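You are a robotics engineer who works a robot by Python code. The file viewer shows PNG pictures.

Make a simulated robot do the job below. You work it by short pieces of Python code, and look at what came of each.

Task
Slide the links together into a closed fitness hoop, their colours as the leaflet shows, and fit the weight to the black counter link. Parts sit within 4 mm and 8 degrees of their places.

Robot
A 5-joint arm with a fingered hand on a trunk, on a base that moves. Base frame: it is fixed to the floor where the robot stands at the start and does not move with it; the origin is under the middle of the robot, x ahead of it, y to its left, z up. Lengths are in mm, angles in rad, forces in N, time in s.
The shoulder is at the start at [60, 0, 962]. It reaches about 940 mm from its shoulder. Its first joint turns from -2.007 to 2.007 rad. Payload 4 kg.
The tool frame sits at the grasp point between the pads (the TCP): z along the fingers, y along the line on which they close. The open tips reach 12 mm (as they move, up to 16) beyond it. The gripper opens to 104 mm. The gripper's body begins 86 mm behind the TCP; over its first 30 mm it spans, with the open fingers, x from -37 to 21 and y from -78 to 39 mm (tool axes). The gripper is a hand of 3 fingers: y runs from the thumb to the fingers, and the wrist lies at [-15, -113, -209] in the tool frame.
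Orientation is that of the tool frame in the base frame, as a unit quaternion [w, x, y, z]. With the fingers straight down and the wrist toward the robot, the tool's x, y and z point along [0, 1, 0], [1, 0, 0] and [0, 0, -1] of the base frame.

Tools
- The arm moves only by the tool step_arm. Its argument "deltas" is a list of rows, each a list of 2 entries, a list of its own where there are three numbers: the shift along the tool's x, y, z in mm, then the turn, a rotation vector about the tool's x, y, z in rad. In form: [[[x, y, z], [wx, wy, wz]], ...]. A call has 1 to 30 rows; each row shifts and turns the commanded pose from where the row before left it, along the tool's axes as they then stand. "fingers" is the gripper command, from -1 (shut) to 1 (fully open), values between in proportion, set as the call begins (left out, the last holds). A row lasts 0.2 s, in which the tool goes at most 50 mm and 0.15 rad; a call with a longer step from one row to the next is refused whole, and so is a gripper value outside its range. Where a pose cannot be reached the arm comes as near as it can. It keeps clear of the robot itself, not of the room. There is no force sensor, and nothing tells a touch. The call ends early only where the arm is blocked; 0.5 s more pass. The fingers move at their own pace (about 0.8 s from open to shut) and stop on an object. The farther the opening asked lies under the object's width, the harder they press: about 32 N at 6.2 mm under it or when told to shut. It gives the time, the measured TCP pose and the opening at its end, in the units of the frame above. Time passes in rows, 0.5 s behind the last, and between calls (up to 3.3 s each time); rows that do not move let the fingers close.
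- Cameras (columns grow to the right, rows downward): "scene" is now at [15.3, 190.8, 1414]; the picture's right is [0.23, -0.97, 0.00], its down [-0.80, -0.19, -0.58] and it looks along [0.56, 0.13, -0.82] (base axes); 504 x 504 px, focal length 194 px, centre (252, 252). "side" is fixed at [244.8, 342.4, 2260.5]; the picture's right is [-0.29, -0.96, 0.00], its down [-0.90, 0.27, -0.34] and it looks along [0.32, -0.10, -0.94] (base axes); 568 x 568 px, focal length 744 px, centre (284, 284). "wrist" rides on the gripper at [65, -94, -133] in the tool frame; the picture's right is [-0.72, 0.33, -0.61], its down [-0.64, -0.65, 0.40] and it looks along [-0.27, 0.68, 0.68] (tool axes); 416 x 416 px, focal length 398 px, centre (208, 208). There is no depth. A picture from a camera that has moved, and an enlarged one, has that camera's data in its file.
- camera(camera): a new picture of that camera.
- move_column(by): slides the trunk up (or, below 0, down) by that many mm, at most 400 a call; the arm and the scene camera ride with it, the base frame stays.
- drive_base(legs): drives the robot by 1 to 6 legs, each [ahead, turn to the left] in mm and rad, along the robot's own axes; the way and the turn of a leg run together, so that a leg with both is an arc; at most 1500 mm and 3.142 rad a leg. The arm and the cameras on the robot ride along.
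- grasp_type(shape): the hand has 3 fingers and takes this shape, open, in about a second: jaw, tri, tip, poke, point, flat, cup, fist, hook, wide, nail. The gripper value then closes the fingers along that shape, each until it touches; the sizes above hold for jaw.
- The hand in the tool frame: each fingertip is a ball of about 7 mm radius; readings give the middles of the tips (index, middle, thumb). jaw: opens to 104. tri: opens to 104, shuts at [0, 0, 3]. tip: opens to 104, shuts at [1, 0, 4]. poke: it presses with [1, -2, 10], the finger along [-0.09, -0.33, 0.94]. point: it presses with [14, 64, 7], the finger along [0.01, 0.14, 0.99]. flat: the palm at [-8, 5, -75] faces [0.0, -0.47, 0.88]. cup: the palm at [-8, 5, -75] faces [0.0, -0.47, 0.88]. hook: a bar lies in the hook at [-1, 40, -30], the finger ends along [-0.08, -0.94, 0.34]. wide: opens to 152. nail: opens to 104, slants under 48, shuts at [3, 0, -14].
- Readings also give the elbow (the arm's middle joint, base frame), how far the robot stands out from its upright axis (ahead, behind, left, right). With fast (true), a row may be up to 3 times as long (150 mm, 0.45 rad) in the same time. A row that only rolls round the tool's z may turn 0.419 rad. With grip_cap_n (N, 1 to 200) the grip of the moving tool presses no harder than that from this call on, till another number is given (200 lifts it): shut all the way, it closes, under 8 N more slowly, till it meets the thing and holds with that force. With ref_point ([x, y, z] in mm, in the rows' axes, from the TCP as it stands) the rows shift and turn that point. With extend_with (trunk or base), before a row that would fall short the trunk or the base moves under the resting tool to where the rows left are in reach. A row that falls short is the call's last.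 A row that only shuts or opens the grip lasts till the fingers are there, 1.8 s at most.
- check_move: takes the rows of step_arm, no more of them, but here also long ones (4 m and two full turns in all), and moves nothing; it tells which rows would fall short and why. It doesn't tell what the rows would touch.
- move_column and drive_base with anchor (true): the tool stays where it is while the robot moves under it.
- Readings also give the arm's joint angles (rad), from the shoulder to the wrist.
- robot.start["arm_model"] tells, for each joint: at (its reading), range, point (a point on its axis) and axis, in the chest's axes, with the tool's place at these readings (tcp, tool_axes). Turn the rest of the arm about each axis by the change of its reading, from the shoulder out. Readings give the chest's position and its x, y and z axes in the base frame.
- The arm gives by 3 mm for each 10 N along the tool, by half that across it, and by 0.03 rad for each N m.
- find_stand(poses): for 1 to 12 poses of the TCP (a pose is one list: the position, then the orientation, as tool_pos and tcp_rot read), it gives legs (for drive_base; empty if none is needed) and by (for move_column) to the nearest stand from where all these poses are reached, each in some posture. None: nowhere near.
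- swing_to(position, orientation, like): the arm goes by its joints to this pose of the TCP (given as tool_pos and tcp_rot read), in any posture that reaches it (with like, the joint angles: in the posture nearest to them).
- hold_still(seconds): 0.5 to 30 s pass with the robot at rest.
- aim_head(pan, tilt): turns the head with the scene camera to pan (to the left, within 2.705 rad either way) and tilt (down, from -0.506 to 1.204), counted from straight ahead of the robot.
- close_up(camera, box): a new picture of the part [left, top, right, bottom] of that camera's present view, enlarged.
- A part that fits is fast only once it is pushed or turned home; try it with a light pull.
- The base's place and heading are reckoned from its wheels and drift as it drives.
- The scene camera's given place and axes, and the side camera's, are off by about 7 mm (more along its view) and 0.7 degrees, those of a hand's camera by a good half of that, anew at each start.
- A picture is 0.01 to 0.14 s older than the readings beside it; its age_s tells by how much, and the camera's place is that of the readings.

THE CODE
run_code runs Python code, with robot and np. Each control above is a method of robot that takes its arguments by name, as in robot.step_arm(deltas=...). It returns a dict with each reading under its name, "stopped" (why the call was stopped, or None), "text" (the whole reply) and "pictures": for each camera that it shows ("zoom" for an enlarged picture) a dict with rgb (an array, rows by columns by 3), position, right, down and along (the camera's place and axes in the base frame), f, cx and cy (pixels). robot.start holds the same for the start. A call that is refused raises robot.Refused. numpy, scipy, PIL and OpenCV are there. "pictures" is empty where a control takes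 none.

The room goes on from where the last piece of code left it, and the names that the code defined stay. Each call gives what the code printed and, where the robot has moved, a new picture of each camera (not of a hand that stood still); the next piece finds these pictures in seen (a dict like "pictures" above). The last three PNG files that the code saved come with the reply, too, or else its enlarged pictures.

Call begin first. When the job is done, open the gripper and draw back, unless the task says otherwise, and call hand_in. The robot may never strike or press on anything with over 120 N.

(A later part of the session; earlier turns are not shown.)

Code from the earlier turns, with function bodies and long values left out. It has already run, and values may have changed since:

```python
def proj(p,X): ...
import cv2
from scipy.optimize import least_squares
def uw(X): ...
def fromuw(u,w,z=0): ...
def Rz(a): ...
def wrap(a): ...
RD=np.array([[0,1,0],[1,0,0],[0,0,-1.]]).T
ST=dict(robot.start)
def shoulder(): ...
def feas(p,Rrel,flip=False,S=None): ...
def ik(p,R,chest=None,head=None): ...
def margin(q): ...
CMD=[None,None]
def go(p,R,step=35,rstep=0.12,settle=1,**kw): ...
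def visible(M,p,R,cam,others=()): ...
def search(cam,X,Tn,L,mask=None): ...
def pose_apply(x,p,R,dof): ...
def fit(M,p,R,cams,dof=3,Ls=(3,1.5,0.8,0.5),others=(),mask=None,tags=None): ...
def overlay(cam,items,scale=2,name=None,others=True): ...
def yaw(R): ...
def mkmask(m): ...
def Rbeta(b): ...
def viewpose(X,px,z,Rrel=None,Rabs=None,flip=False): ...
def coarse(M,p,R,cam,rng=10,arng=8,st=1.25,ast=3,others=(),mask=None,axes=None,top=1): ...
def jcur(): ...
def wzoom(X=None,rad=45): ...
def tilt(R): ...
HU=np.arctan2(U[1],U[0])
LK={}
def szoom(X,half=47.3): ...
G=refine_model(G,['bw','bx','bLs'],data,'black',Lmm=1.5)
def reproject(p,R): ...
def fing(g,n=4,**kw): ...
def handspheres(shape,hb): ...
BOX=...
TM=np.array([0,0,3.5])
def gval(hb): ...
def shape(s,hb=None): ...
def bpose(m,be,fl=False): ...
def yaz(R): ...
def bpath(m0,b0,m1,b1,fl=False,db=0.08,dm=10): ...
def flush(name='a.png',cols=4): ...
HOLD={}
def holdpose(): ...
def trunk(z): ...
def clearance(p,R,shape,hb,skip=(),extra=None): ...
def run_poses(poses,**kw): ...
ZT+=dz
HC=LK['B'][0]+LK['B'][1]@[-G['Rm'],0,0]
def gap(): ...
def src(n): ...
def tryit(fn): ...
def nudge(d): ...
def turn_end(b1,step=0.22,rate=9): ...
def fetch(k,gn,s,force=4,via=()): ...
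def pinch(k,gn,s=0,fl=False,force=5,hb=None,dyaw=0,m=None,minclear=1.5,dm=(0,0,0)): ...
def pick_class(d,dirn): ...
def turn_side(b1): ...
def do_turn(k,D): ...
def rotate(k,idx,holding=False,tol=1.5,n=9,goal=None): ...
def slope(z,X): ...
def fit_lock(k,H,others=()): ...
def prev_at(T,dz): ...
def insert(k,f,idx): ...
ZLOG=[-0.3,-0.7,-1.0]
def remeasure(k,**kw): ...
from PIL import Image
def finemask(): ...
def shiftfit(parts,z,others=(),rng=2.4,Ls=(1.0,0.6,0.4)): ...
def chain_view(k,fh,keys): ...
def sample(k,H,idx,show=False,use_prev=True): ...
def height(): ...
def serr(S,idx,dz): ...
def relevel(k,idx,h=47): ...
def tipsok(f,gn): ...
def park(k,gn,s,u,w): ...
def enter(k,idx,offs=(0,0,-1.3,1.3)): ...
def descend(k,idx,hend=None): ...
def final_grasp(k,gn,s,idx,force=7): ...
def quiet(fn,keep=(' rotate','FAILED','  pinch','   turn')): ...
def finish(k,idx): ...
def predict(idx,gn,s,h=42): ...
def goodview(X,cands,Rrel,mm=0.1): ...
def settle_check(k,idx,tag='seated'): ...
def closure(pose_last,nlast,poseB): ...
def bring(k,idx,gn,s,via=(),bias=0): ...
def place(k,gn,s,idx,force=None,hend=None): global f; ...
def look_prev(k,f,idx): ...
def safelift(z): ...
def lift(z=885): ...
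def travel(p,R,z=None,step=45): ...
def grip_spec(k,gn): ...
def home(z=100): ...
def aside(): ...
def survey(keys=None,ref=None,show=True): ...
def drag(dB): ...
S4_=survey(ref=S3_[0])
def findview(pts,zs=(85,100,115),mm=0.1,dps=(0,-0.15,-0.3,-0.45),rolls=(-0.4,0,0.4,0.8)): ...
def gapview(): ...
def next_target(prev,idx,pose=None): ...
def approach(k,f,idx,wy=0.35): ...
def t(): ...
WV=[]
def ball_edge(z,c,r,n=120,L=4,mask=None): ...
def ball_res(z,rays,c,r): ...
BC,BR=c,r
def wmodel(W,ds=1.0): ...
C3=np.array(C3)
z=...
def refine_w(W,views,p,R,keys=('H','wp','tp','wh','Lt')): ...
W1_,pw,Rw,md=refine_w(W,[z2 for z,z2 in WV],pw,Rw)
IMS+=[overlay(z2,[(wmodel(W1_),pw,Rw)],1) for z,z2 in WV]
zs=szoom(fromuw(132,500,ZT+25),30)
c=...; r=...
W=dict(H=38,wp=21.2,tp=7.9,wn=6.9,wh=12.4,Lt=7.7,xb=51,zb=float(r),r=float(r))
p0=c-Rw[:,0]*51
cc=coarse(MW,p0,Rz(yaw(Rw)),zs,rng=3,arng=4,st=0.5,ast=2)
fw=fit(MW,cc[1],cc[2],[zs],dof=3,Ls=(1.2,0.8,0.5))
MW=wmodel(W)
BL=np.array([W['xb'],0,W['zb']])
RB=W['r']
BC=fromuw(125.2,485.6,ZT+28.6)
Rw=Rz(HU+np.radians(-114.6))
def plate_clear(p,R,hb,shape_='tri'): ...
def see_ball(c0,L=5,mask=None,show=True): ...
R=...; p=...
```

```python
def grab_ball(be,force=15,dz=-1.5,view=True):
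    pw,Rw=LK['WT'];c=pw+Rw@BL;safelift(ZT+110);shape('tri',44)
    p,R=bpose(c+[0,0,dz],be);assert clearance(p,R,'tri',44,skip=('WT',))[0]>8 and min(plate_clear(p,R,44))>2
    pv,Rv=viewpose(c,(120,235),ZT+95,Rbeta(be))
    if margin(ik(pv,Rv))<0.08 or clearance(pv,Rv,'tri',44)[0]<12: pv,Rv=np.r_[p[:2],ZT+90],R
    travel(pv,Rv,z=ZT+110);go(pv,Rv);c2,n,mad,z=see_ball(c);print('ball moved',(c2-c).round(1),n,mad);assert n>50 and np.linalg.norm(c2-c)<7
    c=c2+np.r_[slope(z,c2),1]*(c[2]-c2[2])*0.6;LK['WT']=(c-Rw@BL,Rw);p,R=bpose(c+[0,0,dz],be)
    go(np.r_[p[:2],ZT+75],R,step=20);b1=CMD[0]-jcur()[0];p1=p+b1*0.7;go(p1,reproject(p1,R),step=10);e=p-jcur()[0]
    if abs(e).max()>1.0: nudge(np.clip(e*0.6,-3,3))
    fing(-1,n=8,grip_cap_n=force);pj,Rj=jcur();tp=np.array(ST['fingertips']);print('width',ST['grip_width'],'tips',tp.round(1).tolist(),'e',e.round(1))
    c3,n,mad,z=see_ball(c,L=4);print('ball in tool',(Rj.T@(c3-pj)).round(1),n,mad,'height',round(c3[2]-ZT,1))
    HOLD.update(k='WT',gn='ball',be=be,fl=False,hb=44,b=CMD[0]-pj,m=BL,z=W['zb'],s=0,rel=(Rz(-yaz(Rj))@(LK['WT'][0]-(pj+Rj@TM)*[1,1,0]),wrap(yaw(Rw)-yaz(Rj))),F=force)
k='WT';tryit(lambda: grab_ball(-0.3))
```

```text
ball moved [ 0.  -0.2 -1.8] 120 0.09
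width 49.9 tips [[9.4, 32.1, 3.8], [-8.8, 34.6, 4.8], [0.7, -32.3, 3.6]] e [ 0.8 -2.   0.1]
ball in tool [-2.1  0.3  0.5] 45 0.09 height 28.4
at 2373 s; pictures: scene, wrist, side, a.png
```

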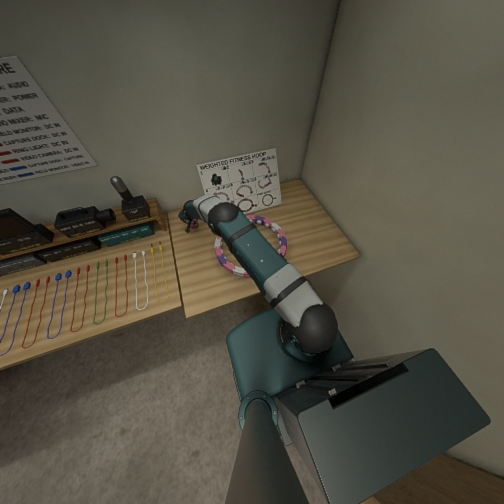

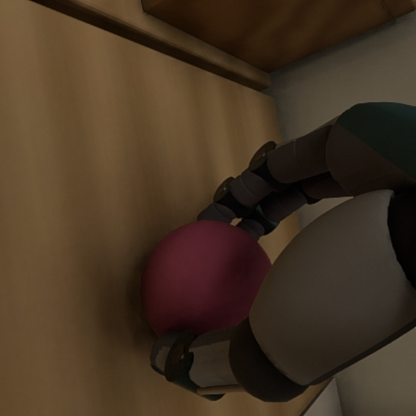

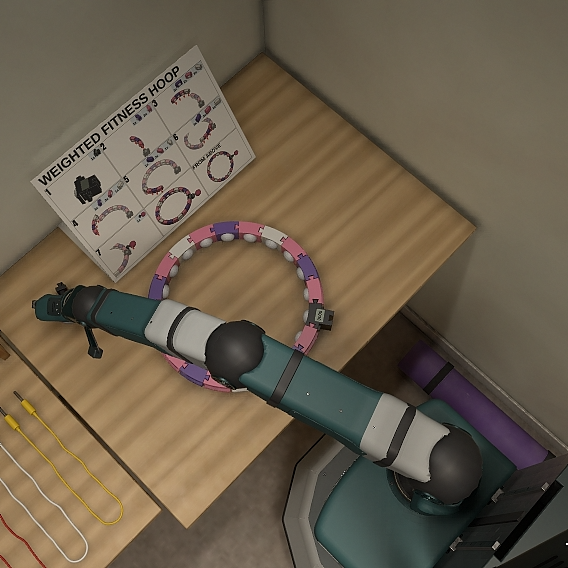

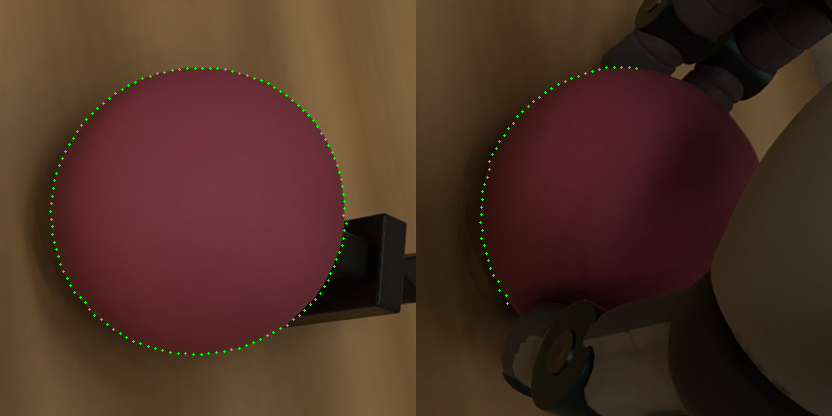

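```python
def ball_in_tool(show=True):
    pj,Rj=jcur();c,n,mad,z=see_ball(pj+Rj@[0,0,1.5],L=5,show=show);return Rj.T@(c-pj),n,mad,c[2]-ZT
def t():
    go(CMD[0]+[0,0,10],CMD[1],step=4);b=ball_in_tool();print(b,ST['grip_width'],jcur()[0]-CMD[0]);assert np.linalg.norm(b[0]-[-2.1,0.3,0.5])<3
    go(CMD[0]+[0,0,58],CMD[1],step=15,settle=0);h=(CMD[0]+CMD[1]@TM)[2]
    for v in (fromuw(150,370),HC):
        pa=CMD[0]+CMD[1]@TM;run_poses(bpath(pa,HOLD['be'],np.r_[v[:2],h],HOLD['be'],False,dm=25))
    b=ball_in_tool();print(b,ST['grip_width'],jcur()[0]-CMD[0])
tryit(t)
```

```text
(array([-2.545,  1.286,  2.412]), 43, 0.06, np.float64(38.50719451121836)) 49.8 [-2.603 -0.226  1.558]
(array([-2.318,  0.268,  2.03 ]), 45, 0.07, np.float64(94.95240667870371)) 48.8 [-2.383 -0.129 -0.301]
at 2379 s; pictures: scene, wrist, side, a.png
```

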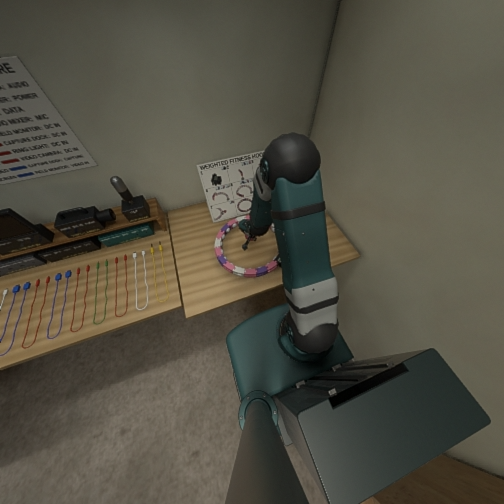

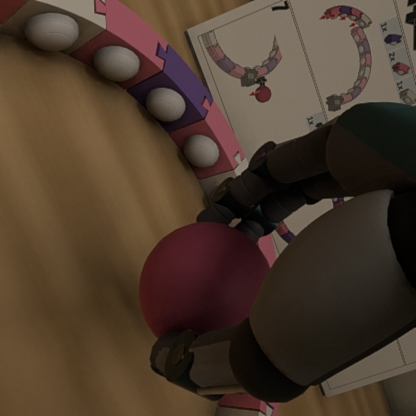

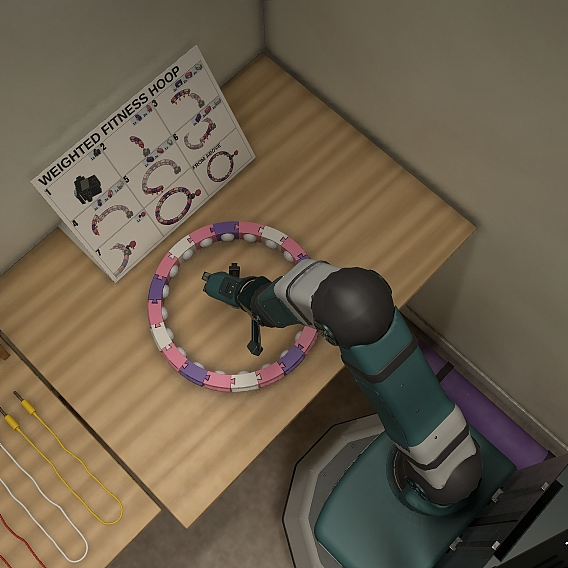

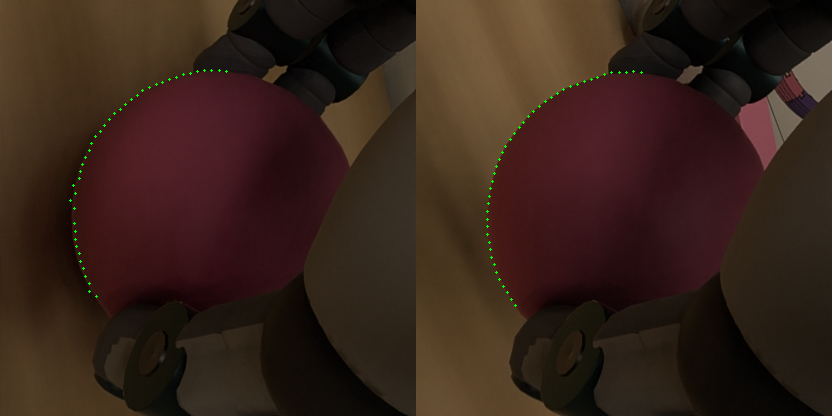

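```python
def wfit(pe,Re,z=None,rng=4,arng=5,dof=3,others=(),mask=None):
    z=wzoom(pe+Re@[2,0,19],32) if z is None else z
    if mask is not None: z['mask']=mask
    c=coarse(MW,pe,Re,z,rng=rng,arng=arng,st=0.7,ast=2,mask=z.get('mask'),others=others);f_=fit(MW,c[1],c[2],[z],dof=dof,Ls=(1.2,0.8,0.5),mask=z.get('mask'),others=others);f_[2]['s']=round(float(c[0]),2);return f_+(z,)
def wside(rng=6,arng=10,show=True):
    pw,Rw=LK['WT'];c=pw+Rw@BL;zs=szoom(pw+Rw@[35,0,25],36)
    for L in (rng+2,2,1.2):
        e=ball_edge(zs,c,RB,L=L)[0];s=least_squares(lambda x:ball_res(zs,e,np.r_[x,ZT+RB],RB),c[:2],loss='cauchy',f_scale=0.3);c=np.r_[s.x,ZT+RB]
    best=max((coarse(MW,c-Rz(a)@Rw@BL,Rz(a)@Rw,zs,rng=1,arng=0,st=0.5) for a in np.radians(np.arange(-arng,arng+0.1,1.0))),key=lambda o:o[0])
    f_=fit(MW,best[1],best[2],[zs],dof=3,Ls=(1.0,0.7,0.5));d=c-f_[0];R=Rz(np.arctan2(d[1],d[0]));LK['WT']=(c-R@BL,R)
    if show: IMS.append(cv2.resize(overlay(zs,[(MW,*f_[:2])],1),(416,416)))
    print('side: ball',uw(c).round(1),len(e),'yaw',np.degrees([yaw(f_[1])-HU,yaw(R)-HU]).round(1),'xb',round(np.linalg.norm(d[:2]),1),f_[2]);return c,R
def t():
    go(CMD[0]+[0,0,-58],CMD[1],step=12);b=ball_in_tool(False);print(b)
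    go(CMD[0]+[0,0,-(b[3]-RB)-1.3],CMD[1],step=3);b=ball_in_tool();print(b,jcur()[0]-CMD[0])
    fing(-1,n=3,grip_cap_n=3);fing(gval(44),n=6);LK['WT']=holdpose();pw,Rw=LK['WT'];LK['WT']=(np.r_[pw[:2],ZT],Rw)
    go(CMD[0]+[0,0,70],CMD[1],step=15,settle=0);trunk(1290);aside();wside()
tryit(t)
```

```text
(array([-2.112, -0.074,  1.79 ]), 45, 0.08, np.float64(38.00747974842875))
(array([-2.025, -0.179,  0.953]), 45, 0.09, np.float64(29.534670650161388)) [-2.761 -0.873  1.841]
side: ball [376.3 247.4] 120 yaw [226.7 225.9] xb 52.0 {'inl': 0.74, 'n': 107, 'mad': 0.166}
at 2393 s; pictures: scene, wrist, side, a.png
```

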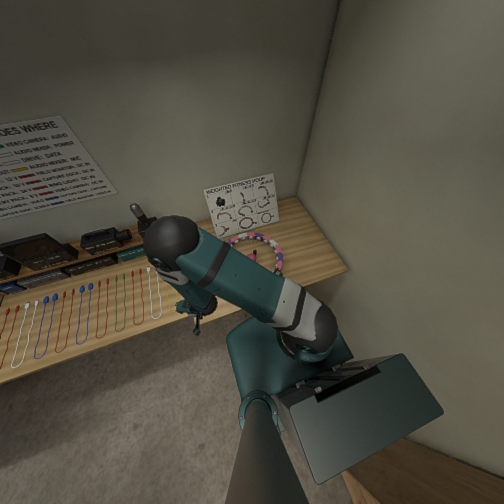

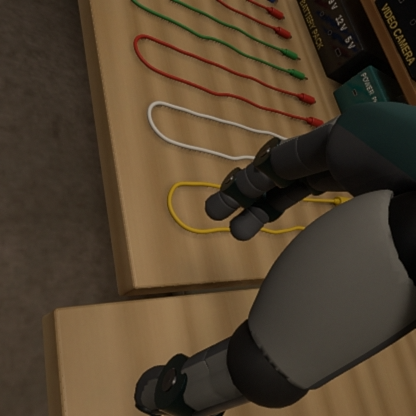

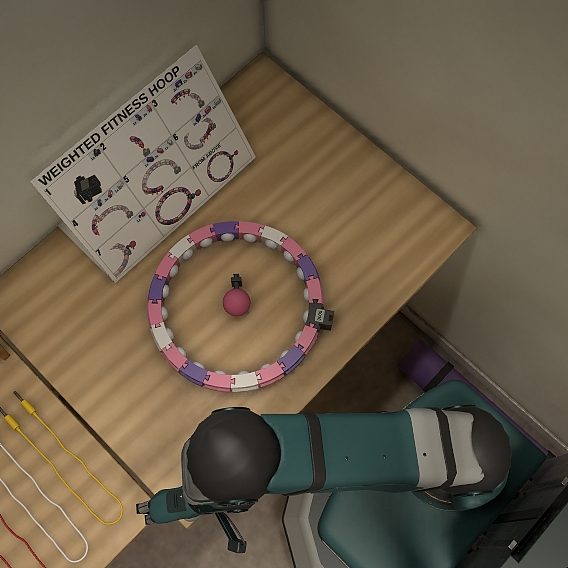

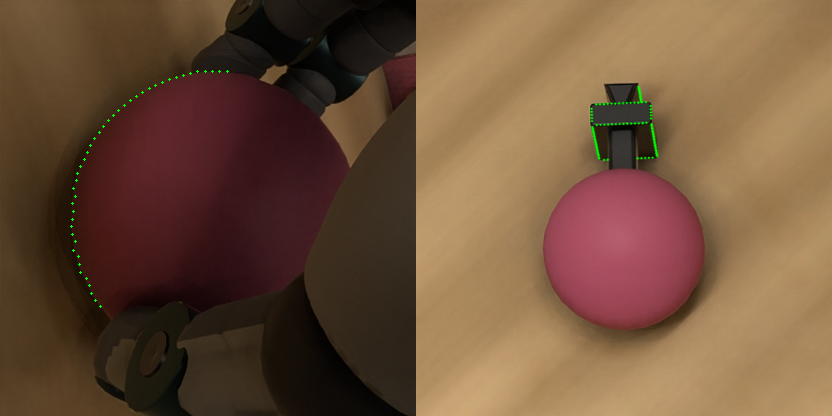

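```python
def wneed():
    pB,RBk=LK['B'];cT=pB+RBk@[G['bx']+0.4+W['xb'],0,0];d=cT-shoulder();dT=yaw(RBk)-np.arctan2(d[1],d[0]);pw,Rw=LK['WT'];d=pw+Rw@BL-shoulder();return np.degrees(wrap(dT-(yaw(Rw)-np.arctan2(d[1],d[0]))))
def pushpose(c,yw,gap=0,side=1,z=12.5,tip=None):
    """index tip (side=1, pushes CCW) or middle tip (side=-1) beside the plate of a weight with ball c and heading yw"""
    X=np.r_[c[:2],ZT+z]+Rz(yw)@[3.5-W['xb'],side*(W['wp']/2+7.3+gap),0];tip=np.array(ST['fingertips'][0 if side>0 else 1]) if tip is None else tip;p=X.copy()
    for i in range(4): R=feas(p,RD);p=X-R@tip
    return p,R
safelift(ZT+110);home(110);shape('tri',56);print(ST['fingertips'],wneed())
pw,Rw=LK['WT'];c=pw+Rw@BL;keep=LK['WT']
for a in (0,20,40,60,80,106):
    y=yaw(Rw)+np.radians(a);LK['WT']=(c-Rz(y)@BL,Rz(y));p,R=pushpose(c,y,4);print(a,plate_clear(p,R,56),[plate_clear(p+[0,0,dz],R,56)[0] for dz in (10,20,30)],clearance(p,R,'tri',56,skip=('WT',)),round(margin(ik(p,R)),2))
LK['WT']=keep
```

```text
[[8.9, 56.6, 3.8], [-8.0, 55.9, 4.1], [-0.3, -56.7, 1.5]] 106.87907783119482
0 (-0.2, 17.7) [-0.2, 2.1, 4.8] (4.8, 'table') 0.59
20 (1.1, 17.2) [1.4, 2.8, 4.7] (4.8, 'table') 0.64
40 (2.2, 15.4) [3.1, 3.6, 4.6] (4.8, 'table') 0.67
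60 (3.2, 14.4) [3.5, 3.5, 4.4] (4.8, 'table') 0.68
80 (3.3, 13.0) [3.3, 3.3, 4.1] (4.8, 'table') 0.68
106 (3.0, 10.5) [3.0, 3.0, 3.9] (4.8, 'table') 0.65
at 2397 s; pictures: scene, wrist, side
```

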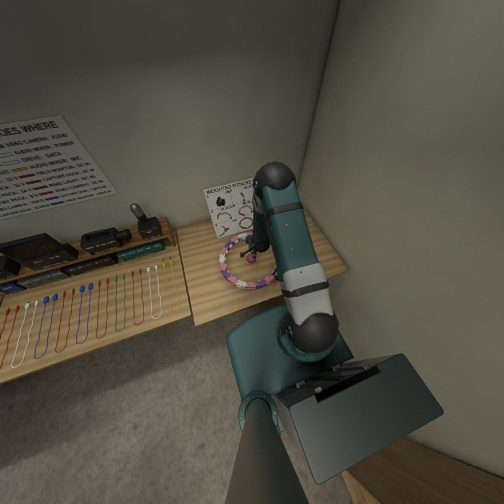

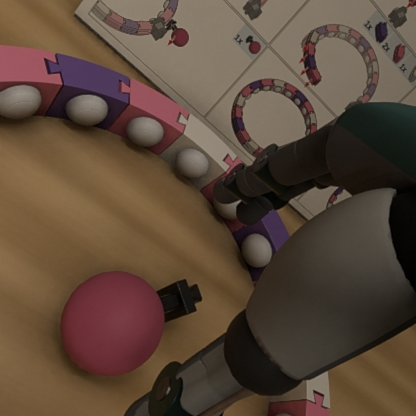

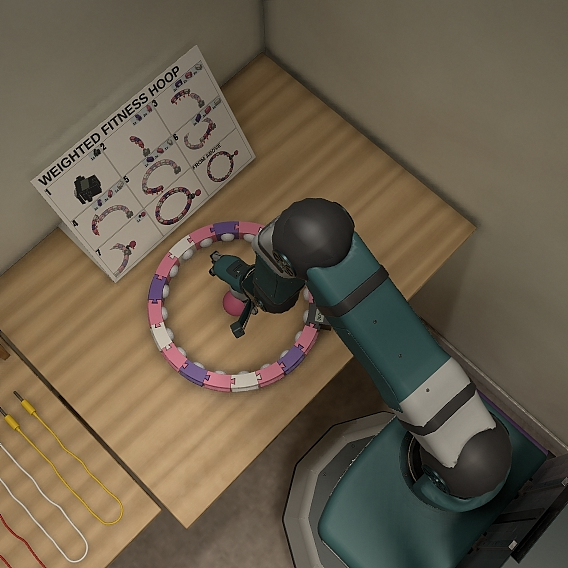

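```python
def wwrist(rng=4,arng=6,show=True,tag=''):
    pw,Rw=LK['WT'];c0=pw+Rw@BL;mk=mkmask(finemask());c,n,mad,z=see_ball(c0,L=rng+2,mask=mk,show=False);zt=ZT+np.mean(ZLOG[-4:])*0.7+RB;cz=c[2];c=c+np.r_[slope(z,c),1]*(zt-c[2])
    z2=wzoom(c-Rw@[48,0,8],34);z2['mask']=mk
    best=max((coarse(MW,c-Rz(a)@Rw@BL,Rz(a)@Rw,z2,rng=1.2,arng=0,st=0.6,mask=mk) for a in np.radians(np.arange(-arng,arng+0.1,1.0))),key=lambda o:o[0])
    f_=fit(MW,best[1],best[2],[z2],dof=3,Ls=(1.0,0.7,0.5),mask=mk);f6=fit(MW,f_[0],f_[1],[z2],dof=6,Ls=(0.8,0.5),mask=mk);d=c-f_[0];R=Rz(np.arctan2(d[1],d[0]))
    if show: IMS.append(overlay(z2,[(MW,*f_[:2])],1))
    print(' ',tag,'ball moved',(c-c0)[:2].round(1),n,'z',round(cz-ZT,1),'turned vs plan',np.degrees(wrap(yaw(R)-yaw(Rw))).round(1),'plate yaw diff',np.degrees(wrap(yaw(f_[1])-yaw(R))).round(1),'xb',round(np.linalg.norm(d[:2]),1),'tilt',tilt(f6[1]).round(1),f_[2])
    if n>30 and f_[2]['inl']>0.55 and f_[2]['n']>35: LK['WT']=(c-R@BL,R)
    else: raise RuntimeError('poor fit of the weight')
    return f_
def wobserve(**kw):
    pw,Rw=LK['WT'];X=pw+Rw@[30,0,25];p,R=viewpose(X,(125,200),ZT+100,Rbeta(0.2));go(np.r_[CMD[0][:2],ZT+100],CMD[1],step=15,settle=0);go(p,R,step=25);return wwrist(**kw)
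def swingplate(deg,finger,hb,side=1,z=12):
    pw,Rw=LK['WT'];c=pw+Rw@BL;y0=yaw(Rw);fing(gval(hb),n=4);tip=np.array(ST['fingertips'][finger]);b=CMD[0]-jcur()[0]
    p,R=pushpose(c,y0,7,side,z,tip);cl=[plate_clear(p+[0,0,dz],R,hb) for dz in (0,15,30,45)];assert np.min(cl)>2,cl
    go(np.r_[p[:2],ZT+95],R,step=25,settle=0);go(p+[0,0,30],R,step=20,settle=0);b=CMD[0]-jcur()[0];go(p+b,reproject(p+b,R),step=10);b=(b+CMD[0]-jcur()[0])/2
    ps=[pushpose(c,y0,g,side,z,tip) for g in (5,3,1.5)]+[pushpose(c,y0+a,0,side,z,tip) for a in np.radians(np.linspace(0,deg,int(abs(deg)/2.5)+2))];y1=y0+np.radians(deg)
    ps+=ps[-1:]*2+[pushpose(c,y1,g,side,z,tip) for g in (2,5,7)];assert min(clearance(p,R,'tri',hb,skip=('WT',))[0] for p,R in ps)>2
    run_poses([(p+b,reproject(p+b,R)) for p,R in ps]);LK['WT']=(c-Rz(y1)@BL,Rz(y1))
def t():
    wobserve(tag='before');swingplate(15,2,40);wobserve(tag='after',arng=10);print('need',wneed())
tryit(t)
```

```text
before ball moved [ 0.1 -1.8] 120 z 27.1 turned vs plan 0.8 plate yaw diff 1.0 xb 52.5 tilt [-0.4  1.1] {'inl': 0.83, 'n': 94, 'mad': 0.053}
FAILED AssertionError()
  File "code158", line 21, in t
    wobserve(tag='before');swingplate(15,2,40);wobserve(tag='after',arng=10);print('need',wneed())
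                           ~~~~~~~~~~^^^^^^^^^
  File "code158", line 18, in swingplate
    ps+=ps[-1:]*2+[pushpose(c,y1,g,side,z,tip) for g in (2,5,7)];assert min(clearance(p,R,'tri',hb,skip=('WT',))[0] for p,R in ps)>2
                                                                        ^^^^^^^^^^^^^^^^^^^^^^^^^^^^^^^^^^^^^^^^^^^^^^^^^^^^^^^^^^^^
at 2404 s; pictures: scene, wrist, side, a.png
```

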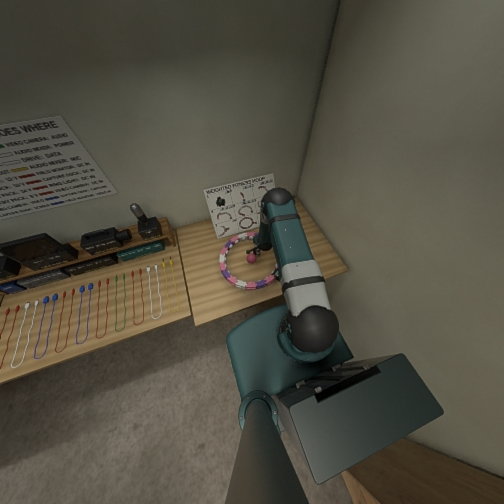

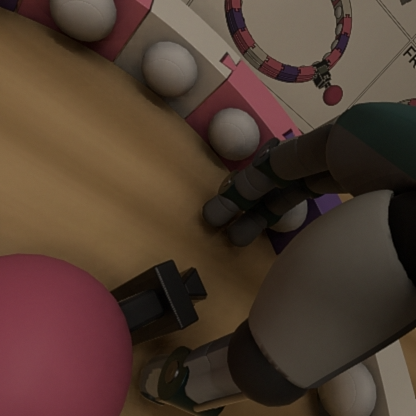

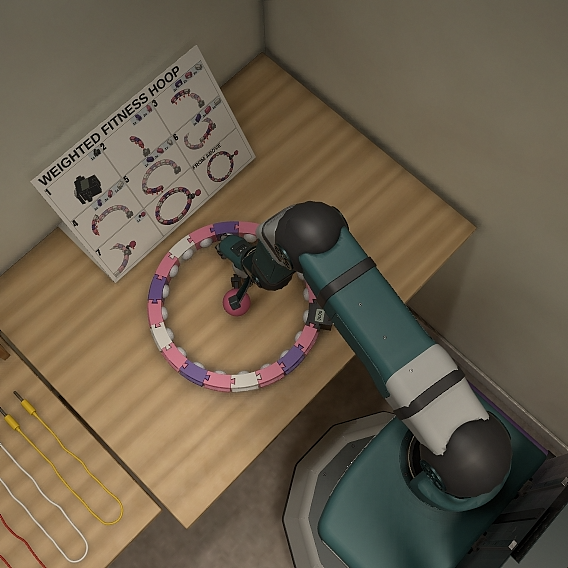

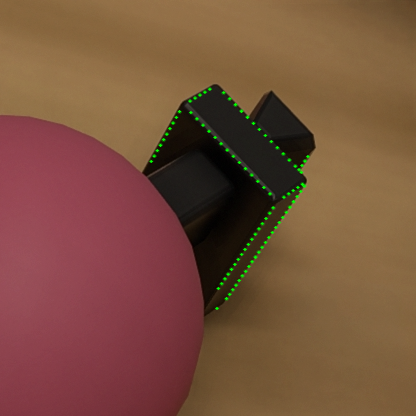

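```python
pw,Rw=LK['WT'];c=pw+Rw@BL;tip=np.array(ST['fingertips'][2]);print(ST['fingertips'],jcur()[0]-CMD[0],clearance(*jcur(),'tri',40,skip=('WT',)))
for hb in (40,32,26):
  for a in (0,15,30,45,60):
    y=yaw(Rw)+np.radians(a);keep=LK['WT'];LK['WT']=(c-Rz(y)@BL,Rz(y));p,R=pushpose(c,y,0,1,12,np.array([0,-hb-0.5,3]));print(hb,a,clearance(p,R,'tri',hb,skip=('WT',)),plate_clear(p,R,hb));LK['WT']=keep
```

```text
[[9.7, 40.2, 4.2], [-7.8, 39.8, 4.7], [-0.4, -41.0, 2.9]] [-1.013 -1.564  1.571] (-1.9, 'V4')
40 0 (-1.3, 'V4') (-1.4, 11.0)
40 15 (-3.6, 'P8') (-1.3, 10.0)
40 30 (-8.7, 'P8') (-1.9, 9.2)
40 45 (-8.7, 'P8') (-3.2, 8.7)
40 60 (-8.4, 'W2') (-4.4, 8.6)
32 0 (3.5, 'table') (-1.4, 11.0)
32 15 (3.5, 'table') (-1.3, 9.8)
32 30 (3.5, 'table') (-1.6, 8.9)
32 45 (2.7, 'P8') (-3.1, 8.3)
32 60 (3.5, 'table') (-4.5, 8.1)
26 0 (3.5, 'table') (-1.4, 10.6)
26 15 (3.5, 'table') (-1.3, 9.2)
26 30 (3.5, 'table') (-1.5, 8.2)
26 45 (3.5, 'table') (-2.9, 7.5)
26 60 (3.5, 'table') (-4.5, 7.2)
at 2404 s; pictures: none, as the robot has not moved
```

```python
def swingplate(deg,finger,hb,side=1,z=12):
    pw,Rw=LK['WT'];c=pw+Rw@BL;y0=yaw(Rw);fing(gval(hb),n=4);tip=np.array(ST['fingertips'][finger]);y1=y0+np.radians(deg)
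    ps=[pushpose(c,y0,g,side,z,tip) for g in (7,5,3,1.5)]+[pushpose(c,y0+a,0,side,z,tip) for a in np.radians(np.linspace(0,deg,int(abs(deg)/2.5)+2))]
    ps+=ps[-1:]*2+[pushpose(c,y1,g,side,z,tip) for g in (2,5,7)];cl=min(clearance(p+[0,0,dz],R,'tri',hb,skip=('WT',)) for p,R in ps for dz in (0,15));assert cl[0]>3 or cl[1]=='table' and cl[0]>2,cl
    assert min(clearance(p+[0,0,6],R,'tri',hb,skip=('WT',))[0] for p,R in ps)>5
    p,R=ps[0];cl=[plate_clear(p+[0,0,dz],R,hb) for dz in (0,15,30,45)];assert np.min(cl)>2,cl
    go(np.r_[p[:2],ZT+95],R,step=25,settle=0);go(p+[0,0,30],R,step=20,settle=0);b=CMD[0]-jcur()[0];go(p+b,reproject(p+b,R),step=10);b=(b+CMD[0]-jcur()[0])/2
    run_poses([(p+b,reproject(p+b,R)) for p,R in ps[1:]]);LK['WT']=(c-Rz(y1)@BL,Rz(y1))
def t():
    nudge((shoulder()-CMD[0])*[1,1,0]/np.linalg.norm((shoulder()-CMD[0])[:2])*3);go(CMD[0]+[0,0,85],CMD[1],step=12);swingplate(15,2,24);wobserve(tag='after',arng=10);print('need',wneed())
tryit(t)
```

```text
after ball moved [0.8 0.6] 120 z 26.3 turned vs plan 0.0 plate yaw diff 1.2 xb 52.4 tilt [-0.3  0.8] {'inl': 0.7, 'n': 66, 'mad': 0.136}
need 90.90749395015263
at 2418 s; pictures: scene, wrist, side, a.png
```

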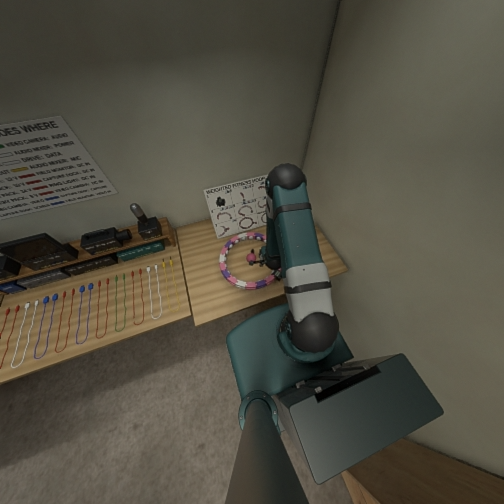

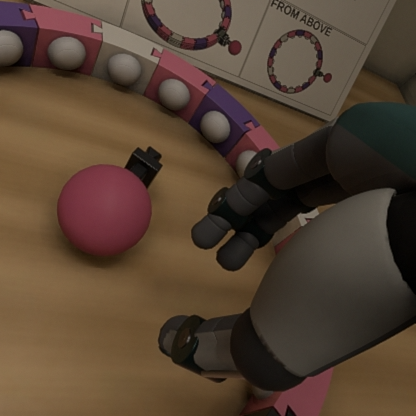

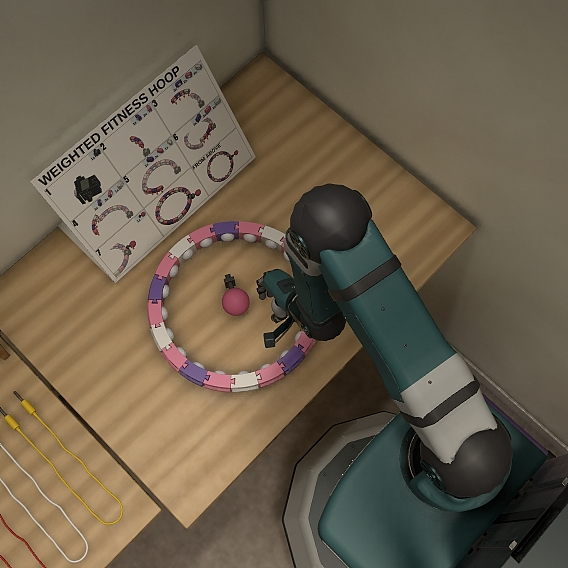

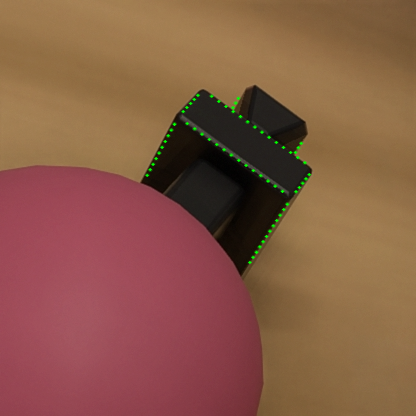

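```python
def wlook(**kw):
    pw,Rw=LK['WT'];X=pw+Rw@BL;p,R=viewpose(X,(110,210),ZT+100,Rbeta(0.25));go(np.r_[CMD[0][:2],ZT+100],CMD[1],step=15,settle=0);go(p,R,step=25)
    c0=X;c,n,mad,z=see_ball(X,L=6,show=False);c=c+np.r_[slope(z,c),1]*(ZT+27.5-c[2]);c[2]=ZT+RB;y0=yaw(Rw);cs,R=wside(**kw);LK['WT']=(c-R@BL,R);print('  ball moved',(c-c0)[:2].round(1),'side-wrist',(cs-c)[:2].round(1),'turn vs plan',np.degrees(wrap(yaw(R)-y0)).round(1),'need',round(wneed(),1))
def t():
    swingplate(25,2,24);wlook();swingplate(35,0,52);wlook()
tryit(t)
```

```text
side: ball [374.  252.8] 120 yaw [-94.4 -93.4] xb 51.7 {'inl': 0.92, 'n': 137, 'mad': 0.112}
  ball moved [3.3 4.4] side-wrist [-0.4  1.4] turn vs plan -0.1 need 66.3
side: ball [368.9 257.9] 120 yaw [-59.3 -58.5] xb 51.9 {'inl': 0.71, 'n': 140, 'mad': 0.105}
  ball moved [3.5 7.2] side-wrist [-1.7  1.1] turn vs plan -0.1 need 32.0
at 2444 s; pictures: scene, wrist, side, a.png
```

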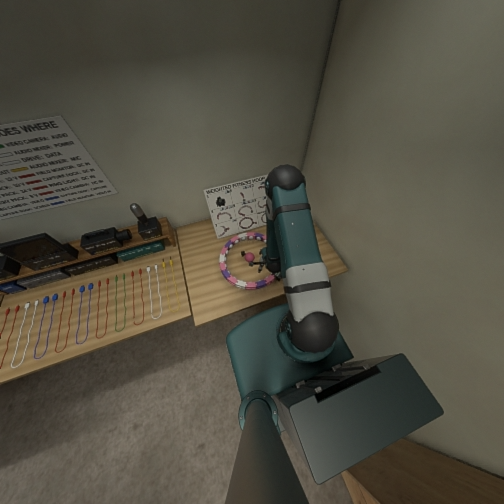

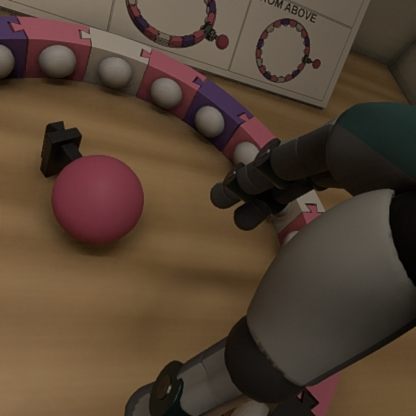

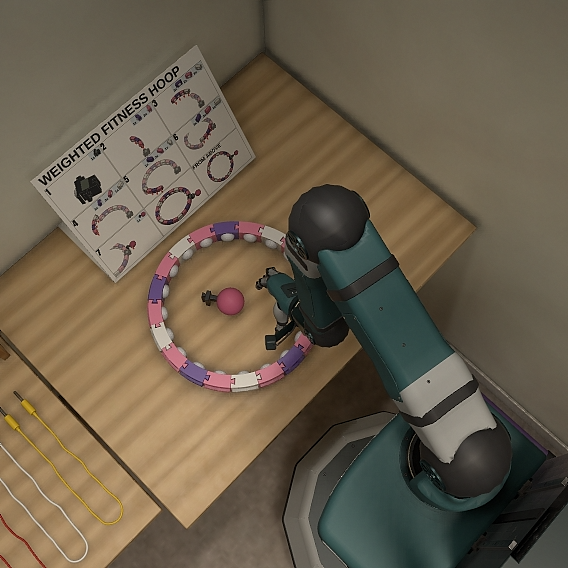

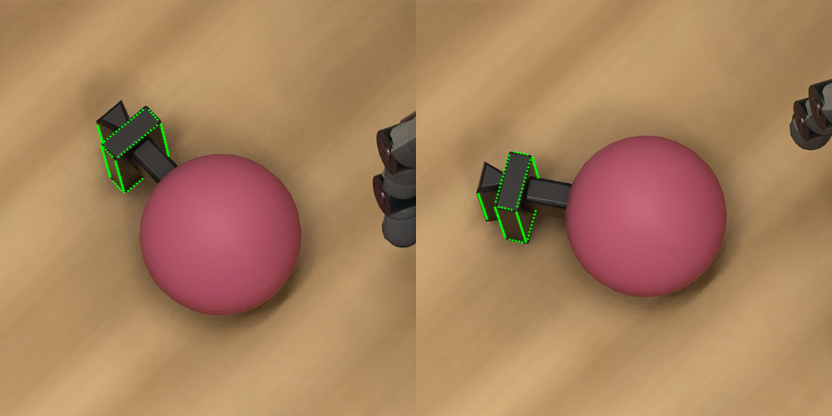

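```python
def t():
    global S5_
    swingplate(30,0,52);wlook();aside();S5_=survey(ref=dict(S4_[0],P10=(LK['P10'][0]+S4_[0]['V1'][0]-LK['V1'][0],LK['P10'][1])));print('B yaw side/LK',np.degrees([yaw(S5_[0]['B'][1])-HU,yaw(LK['B'][1])-HU]))
    keep=LK['WT'];wside();LK['WT']=keep
tryit(t)
```

```text
side: ball [363.6 257.3] 120 yaw [-25.3 -27. ] xb 51.6 {'inl': 0.83, 'n': 115, 'mad': 0.079}
  ball moved [-4.1  3.4] side-wrist [-0.7  2. ] turn vs plan 1.5 need 1.0
centre [374.6 249.3] NB -56.31 R 165.81
 radial [-1.1 -0.8  0.4  1.6  1.2 -0.   0.5  1.2  0.9  0.  -1.  -1.4 -1.5 -0.9  0.4  1.2  0.7  0.2 -0.4 -1. ]
 tangen [-0.5 -0.2  0.5  0.4 -0.1 -0.1  0.6  0.2 -0.4 -0.4  0.2  1.2  1.1  0.9  0.2 -0.2 -0.6 -1.1 -0.7 -0.7]
 yaw    [-0.1 -0.8 -1.6 -0.1  1.6  0.2 -1.7  0.5  0.5  1.4  0.8  0.8  0.2 -1.3 -0.8  0.1  0.4 -0.3  1.  -0.7]
 inl 0.75
 moved  [0.4 0.2 0.1 0.1 0.1 0.1 0.  0.  0.  0.1 0.  0.  0.  0.1 0.  0.  0.  0.1 1.2 0.9]
B yaw side/LK [-56.444 -55.424]
side: ball [363.6 257.3] 120 yaw [-25.3 -27. ] xb 51.7 {'inl': 0.83, 'n': 115, 'mad': 0.069}
at 2461 s; pictures: scene, wrist, side, a.png
```

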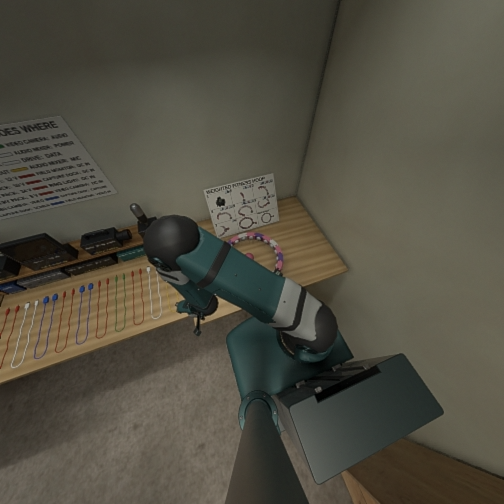

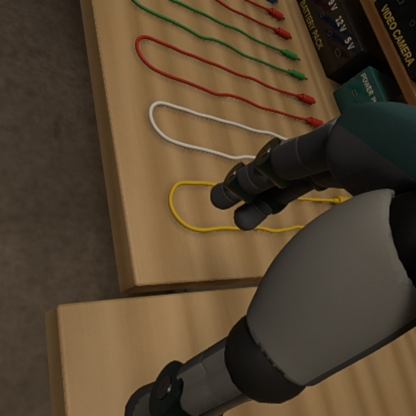

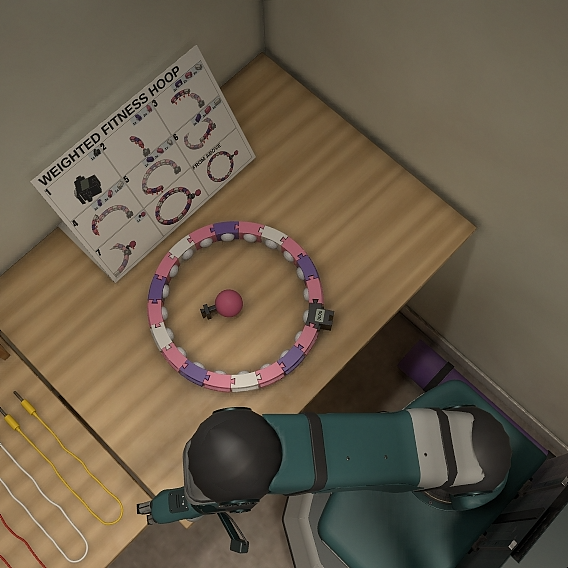

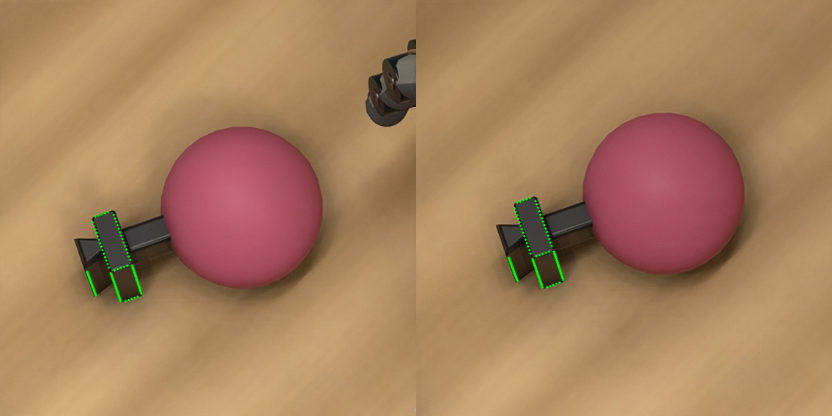

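```python
def wjoint(pe,Re,zb,zp,mk,W_=None,keys=(),dof=6,others=(),Ls=(1.2,0.8,0.5),dist=None):
    """pose of the weight from the ball's outline (picture zb) and the plate's edges (picture zp)"""
    W_=dict(W if W_ is None else W_);p,R=pe.copy(),Re.copy()
    for L in Ls:
        M=wmodel(W_) if keys else MW;rays,Q=ball_edge(zb,p+R@[W_['xb'],0,W_['zb']],W_['r'],L=max(1.2,1.5*L),mask=mk);v=visible(M,p,R,zp,others);sc=zp['f']/((p-zp['position'])@zp['along'])
        q,n,w,ok,ins=search(zp,M['P'][v]@R.T+p,M['T'][v]@R.T,max(2,L*sc),mk);i=np.where(v)[0][ok];q,n,w=q[ok],n[ok],w[ok]
        def res(x,parts=False):
            W2=dict(W_,**{k_:W_[k_]+d for k_,d in zip(keys,x[dof:])});P=wmodel(W2)['P'] if keys else MW['P'];p2,R2=pose_apply(x[:dof],p,R,dof);c=p2+R2@[W2['xb'],0,W2['zb']]
            a=((proj(zp,P[i]@R2.T+p2)-q)*n).sum(1)/sc;b=ball_res(zb,rays,c,W2['r'])
            if parts: return a,b
            return np.r_[a*np.sqrt(w),b,0.03*x,[0.15*(np.linalg.norm(c-zb['position'])-dist)]*40 if dist else []]
        s=least_squares(res,np.zeros(dof+len(keys)),loss='cauchy',f_scale=max(0.15,L/4));a,b=res(s.x,True);W_.update({k_:round(float(W_[k_]+d),2) for k_,d in zip(keys,s.x[dof:])});p,R=pose_apply(s.x[:dof],p,R,dof)
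    return p,R,dict(inl=round(float((abs(a)<0.3).sum()/max(1,ins.sum())),2),n=int(ins.sum()),nb=len(b),ball=round(float(np.median(abs(b))),2)),zp,W_
def wpics(pe,Re):
    mk=mkmask(finemask());zb=wzoom(pe+Re@BL,42);zp=wzoom(pe+Re@[0,0,19],30);zp['mask']=mk;return zb,zp,mk
def wlocate(pe,Re,zb,zp,mk,rng=5,arng=6,others=()):
    c=pe+Re@BL;D=np.linalg.norm(c-zb['position'])
    for l in (rng,2):
        e,Q=ball_edge(zb,c,RB,L=l,mask=mk);c=least_squares(lambda x:np.r_[ball_res(zb,e,x,RB),[0.1*(np.linalg.norm(x-zb['position'])-D)]*10],c,loss='cauchy',f_scale=0.3).x
    best=max((coarse(MW,c-Rz(a)@Re@BL,Rz(a)@Re,zp,rng=1.6,arng=0,st=0.8,mask=mk,axes=[zp['right'],zp['down']],others=others) for a in np.radians(np.arange(-arng,arng+0.1,1.5))),key=lambda o:o[0])
    return best[1],best[2]
IMS.clear();home(110);fing(gval(44),n=4);WV2=[]
for b in (0.25,0,-0.3):
    pw,Rw=LK['WT'];p,R=viewpose(pw+Rw@[25,0,25],(120,215),ZT+85,Rbeta(b));assert clearance(p,R,'tri',44)[0]>10;go(p,R,step=25);P_=wpics(pw,Rw);p1,R1=wlocate(pw,Rw,*P_)
    f_=wjoint(p1,R1,*P_,keys=('wp','tp','wh','Lt','xb','r'));WV2.append((P_,f_));print(b,f_[4],(Rw.T@(f_[0]-pw)).round(1),tilt(f_[1]).round(1),np.degrees(yaw(f_[1])-HU).round(1),f_[2]);IMS.append(overlay(P_[1],[(wmodel(f_[4]),*f_[:2])],1))
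flush()
```

```text
0.25 {'H': 38, 'wp': 17.61, 'tp': 7.74, 'wn': 6.9, 'wh': 12.13, 'Lt': 6.87, 'xb': 45.53, 'zb': 28.8, 'r': 25.26} [  5.7 -15.3  24.7] [4.5 1.9] -26.1 {'inl': 0.96, 'n': 136, 'nb': 120, 'ball': 0.06}
0 {'H': 38, 'wp': 17.62, 'tp': 7.75, 'wn': 6.9, 'wh': 12.08, 'Lt': 6.92, 'xb': 45.68, 'zb': 28.8, 'r': 25.31} [  5.4 -13.6  22.8] [4.5 1.7] -26.2 {'inl': 0.9, 'n': 136, 'nb': 120, 'ball': 0.06}
-0.3 {'H': 38, 'wp': 19.87, 'tp': 8.07, 'wn': 6.9, 'wh': 12.12, 'Lt': 7.97, 'xb': 49.91, 'zb': 28.8, 'r': 27.59} [ 2.  -5.5  5.3] [1.8 0.7] -27.4 {'inl': 0.93, 'n': 138, 'nb': 120, 'ball': 0.05}
at 2469 s; pictures: scene, wrist, side, a.png
```

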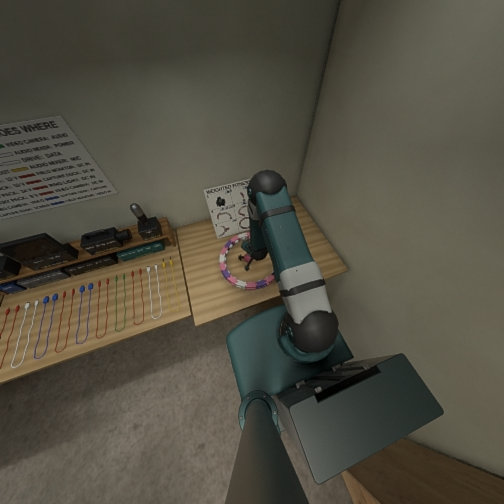

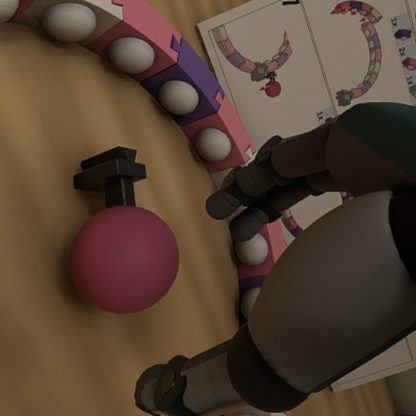

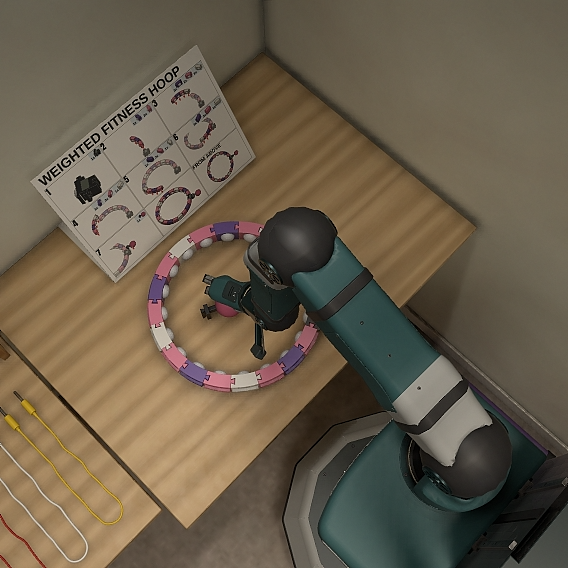

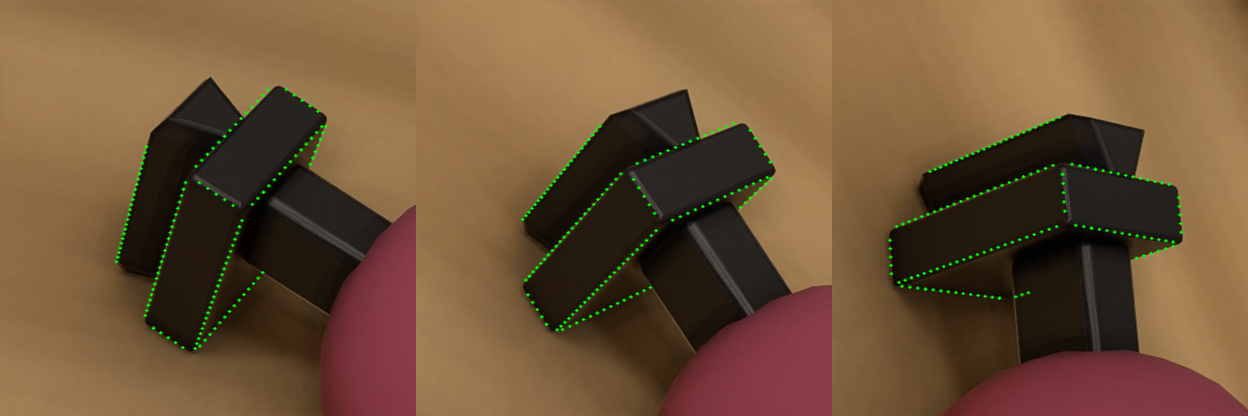

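```python
IMS.clear();pw,Rw=LK['WT']
for P_,_ in WV2:
    p1,R1=wlocate(pw,Rw,*P_);f_=wjoint(p1,R1,*P_,keys=('H','wp','tp','wh','Lt','xb'),dof=4,Ls=(1.5,1.2,0.8,0.5));print(f_[4],(Rw.T@(f_[0]-pw)).round(1),np.degrees(yaw(f_[1])-HU).round(1),f_[2]);IMS.append(overlay(P_[1],[(wmodel(f_[4]),*f_[:2])],1))
flush()
```

```text
{'H': 39.02, 'wp': 19.64, 'tp': 8.82, 'wn': 6.9, 'wh': 12.49, 'Lt': 8.14, 'xb': 52.11, 'zb': 28.8, 'r': 28.8} [-0.4  0.6 -1.6] -26.8 {'inl': 0.86, 'n': 137, 'nb': 120, 'ball': 0.08}
{'H': 38.89, 'wp': 19.57, 'tp': 8.83, 'wn': 6.9, 'wh': 12.49, 'Lt': 8.1, 'xb': 52.14, 'zb': 28.8, 'r': 28.8} [-0.3  1.4 -1.4] -26.8 {'inl': 0.9, 'n': 137, 'nb': 120, 'ball': 0.08}
{'H': 38.73, 'wp': 19.42, 'tp': 8.93, 'wn': 6.9, 'wh': 12.48, 'Lt': 7.98, 'xb': 52.3, 'zb': 28.8, 'r': 28.8} [-0.6 -0.4 -2.3] -27.1 {'inl': 0.84, 'n': 139, 'nb': 120, 'ball': 0.08}
at 2469 s; pictures: a.png
```

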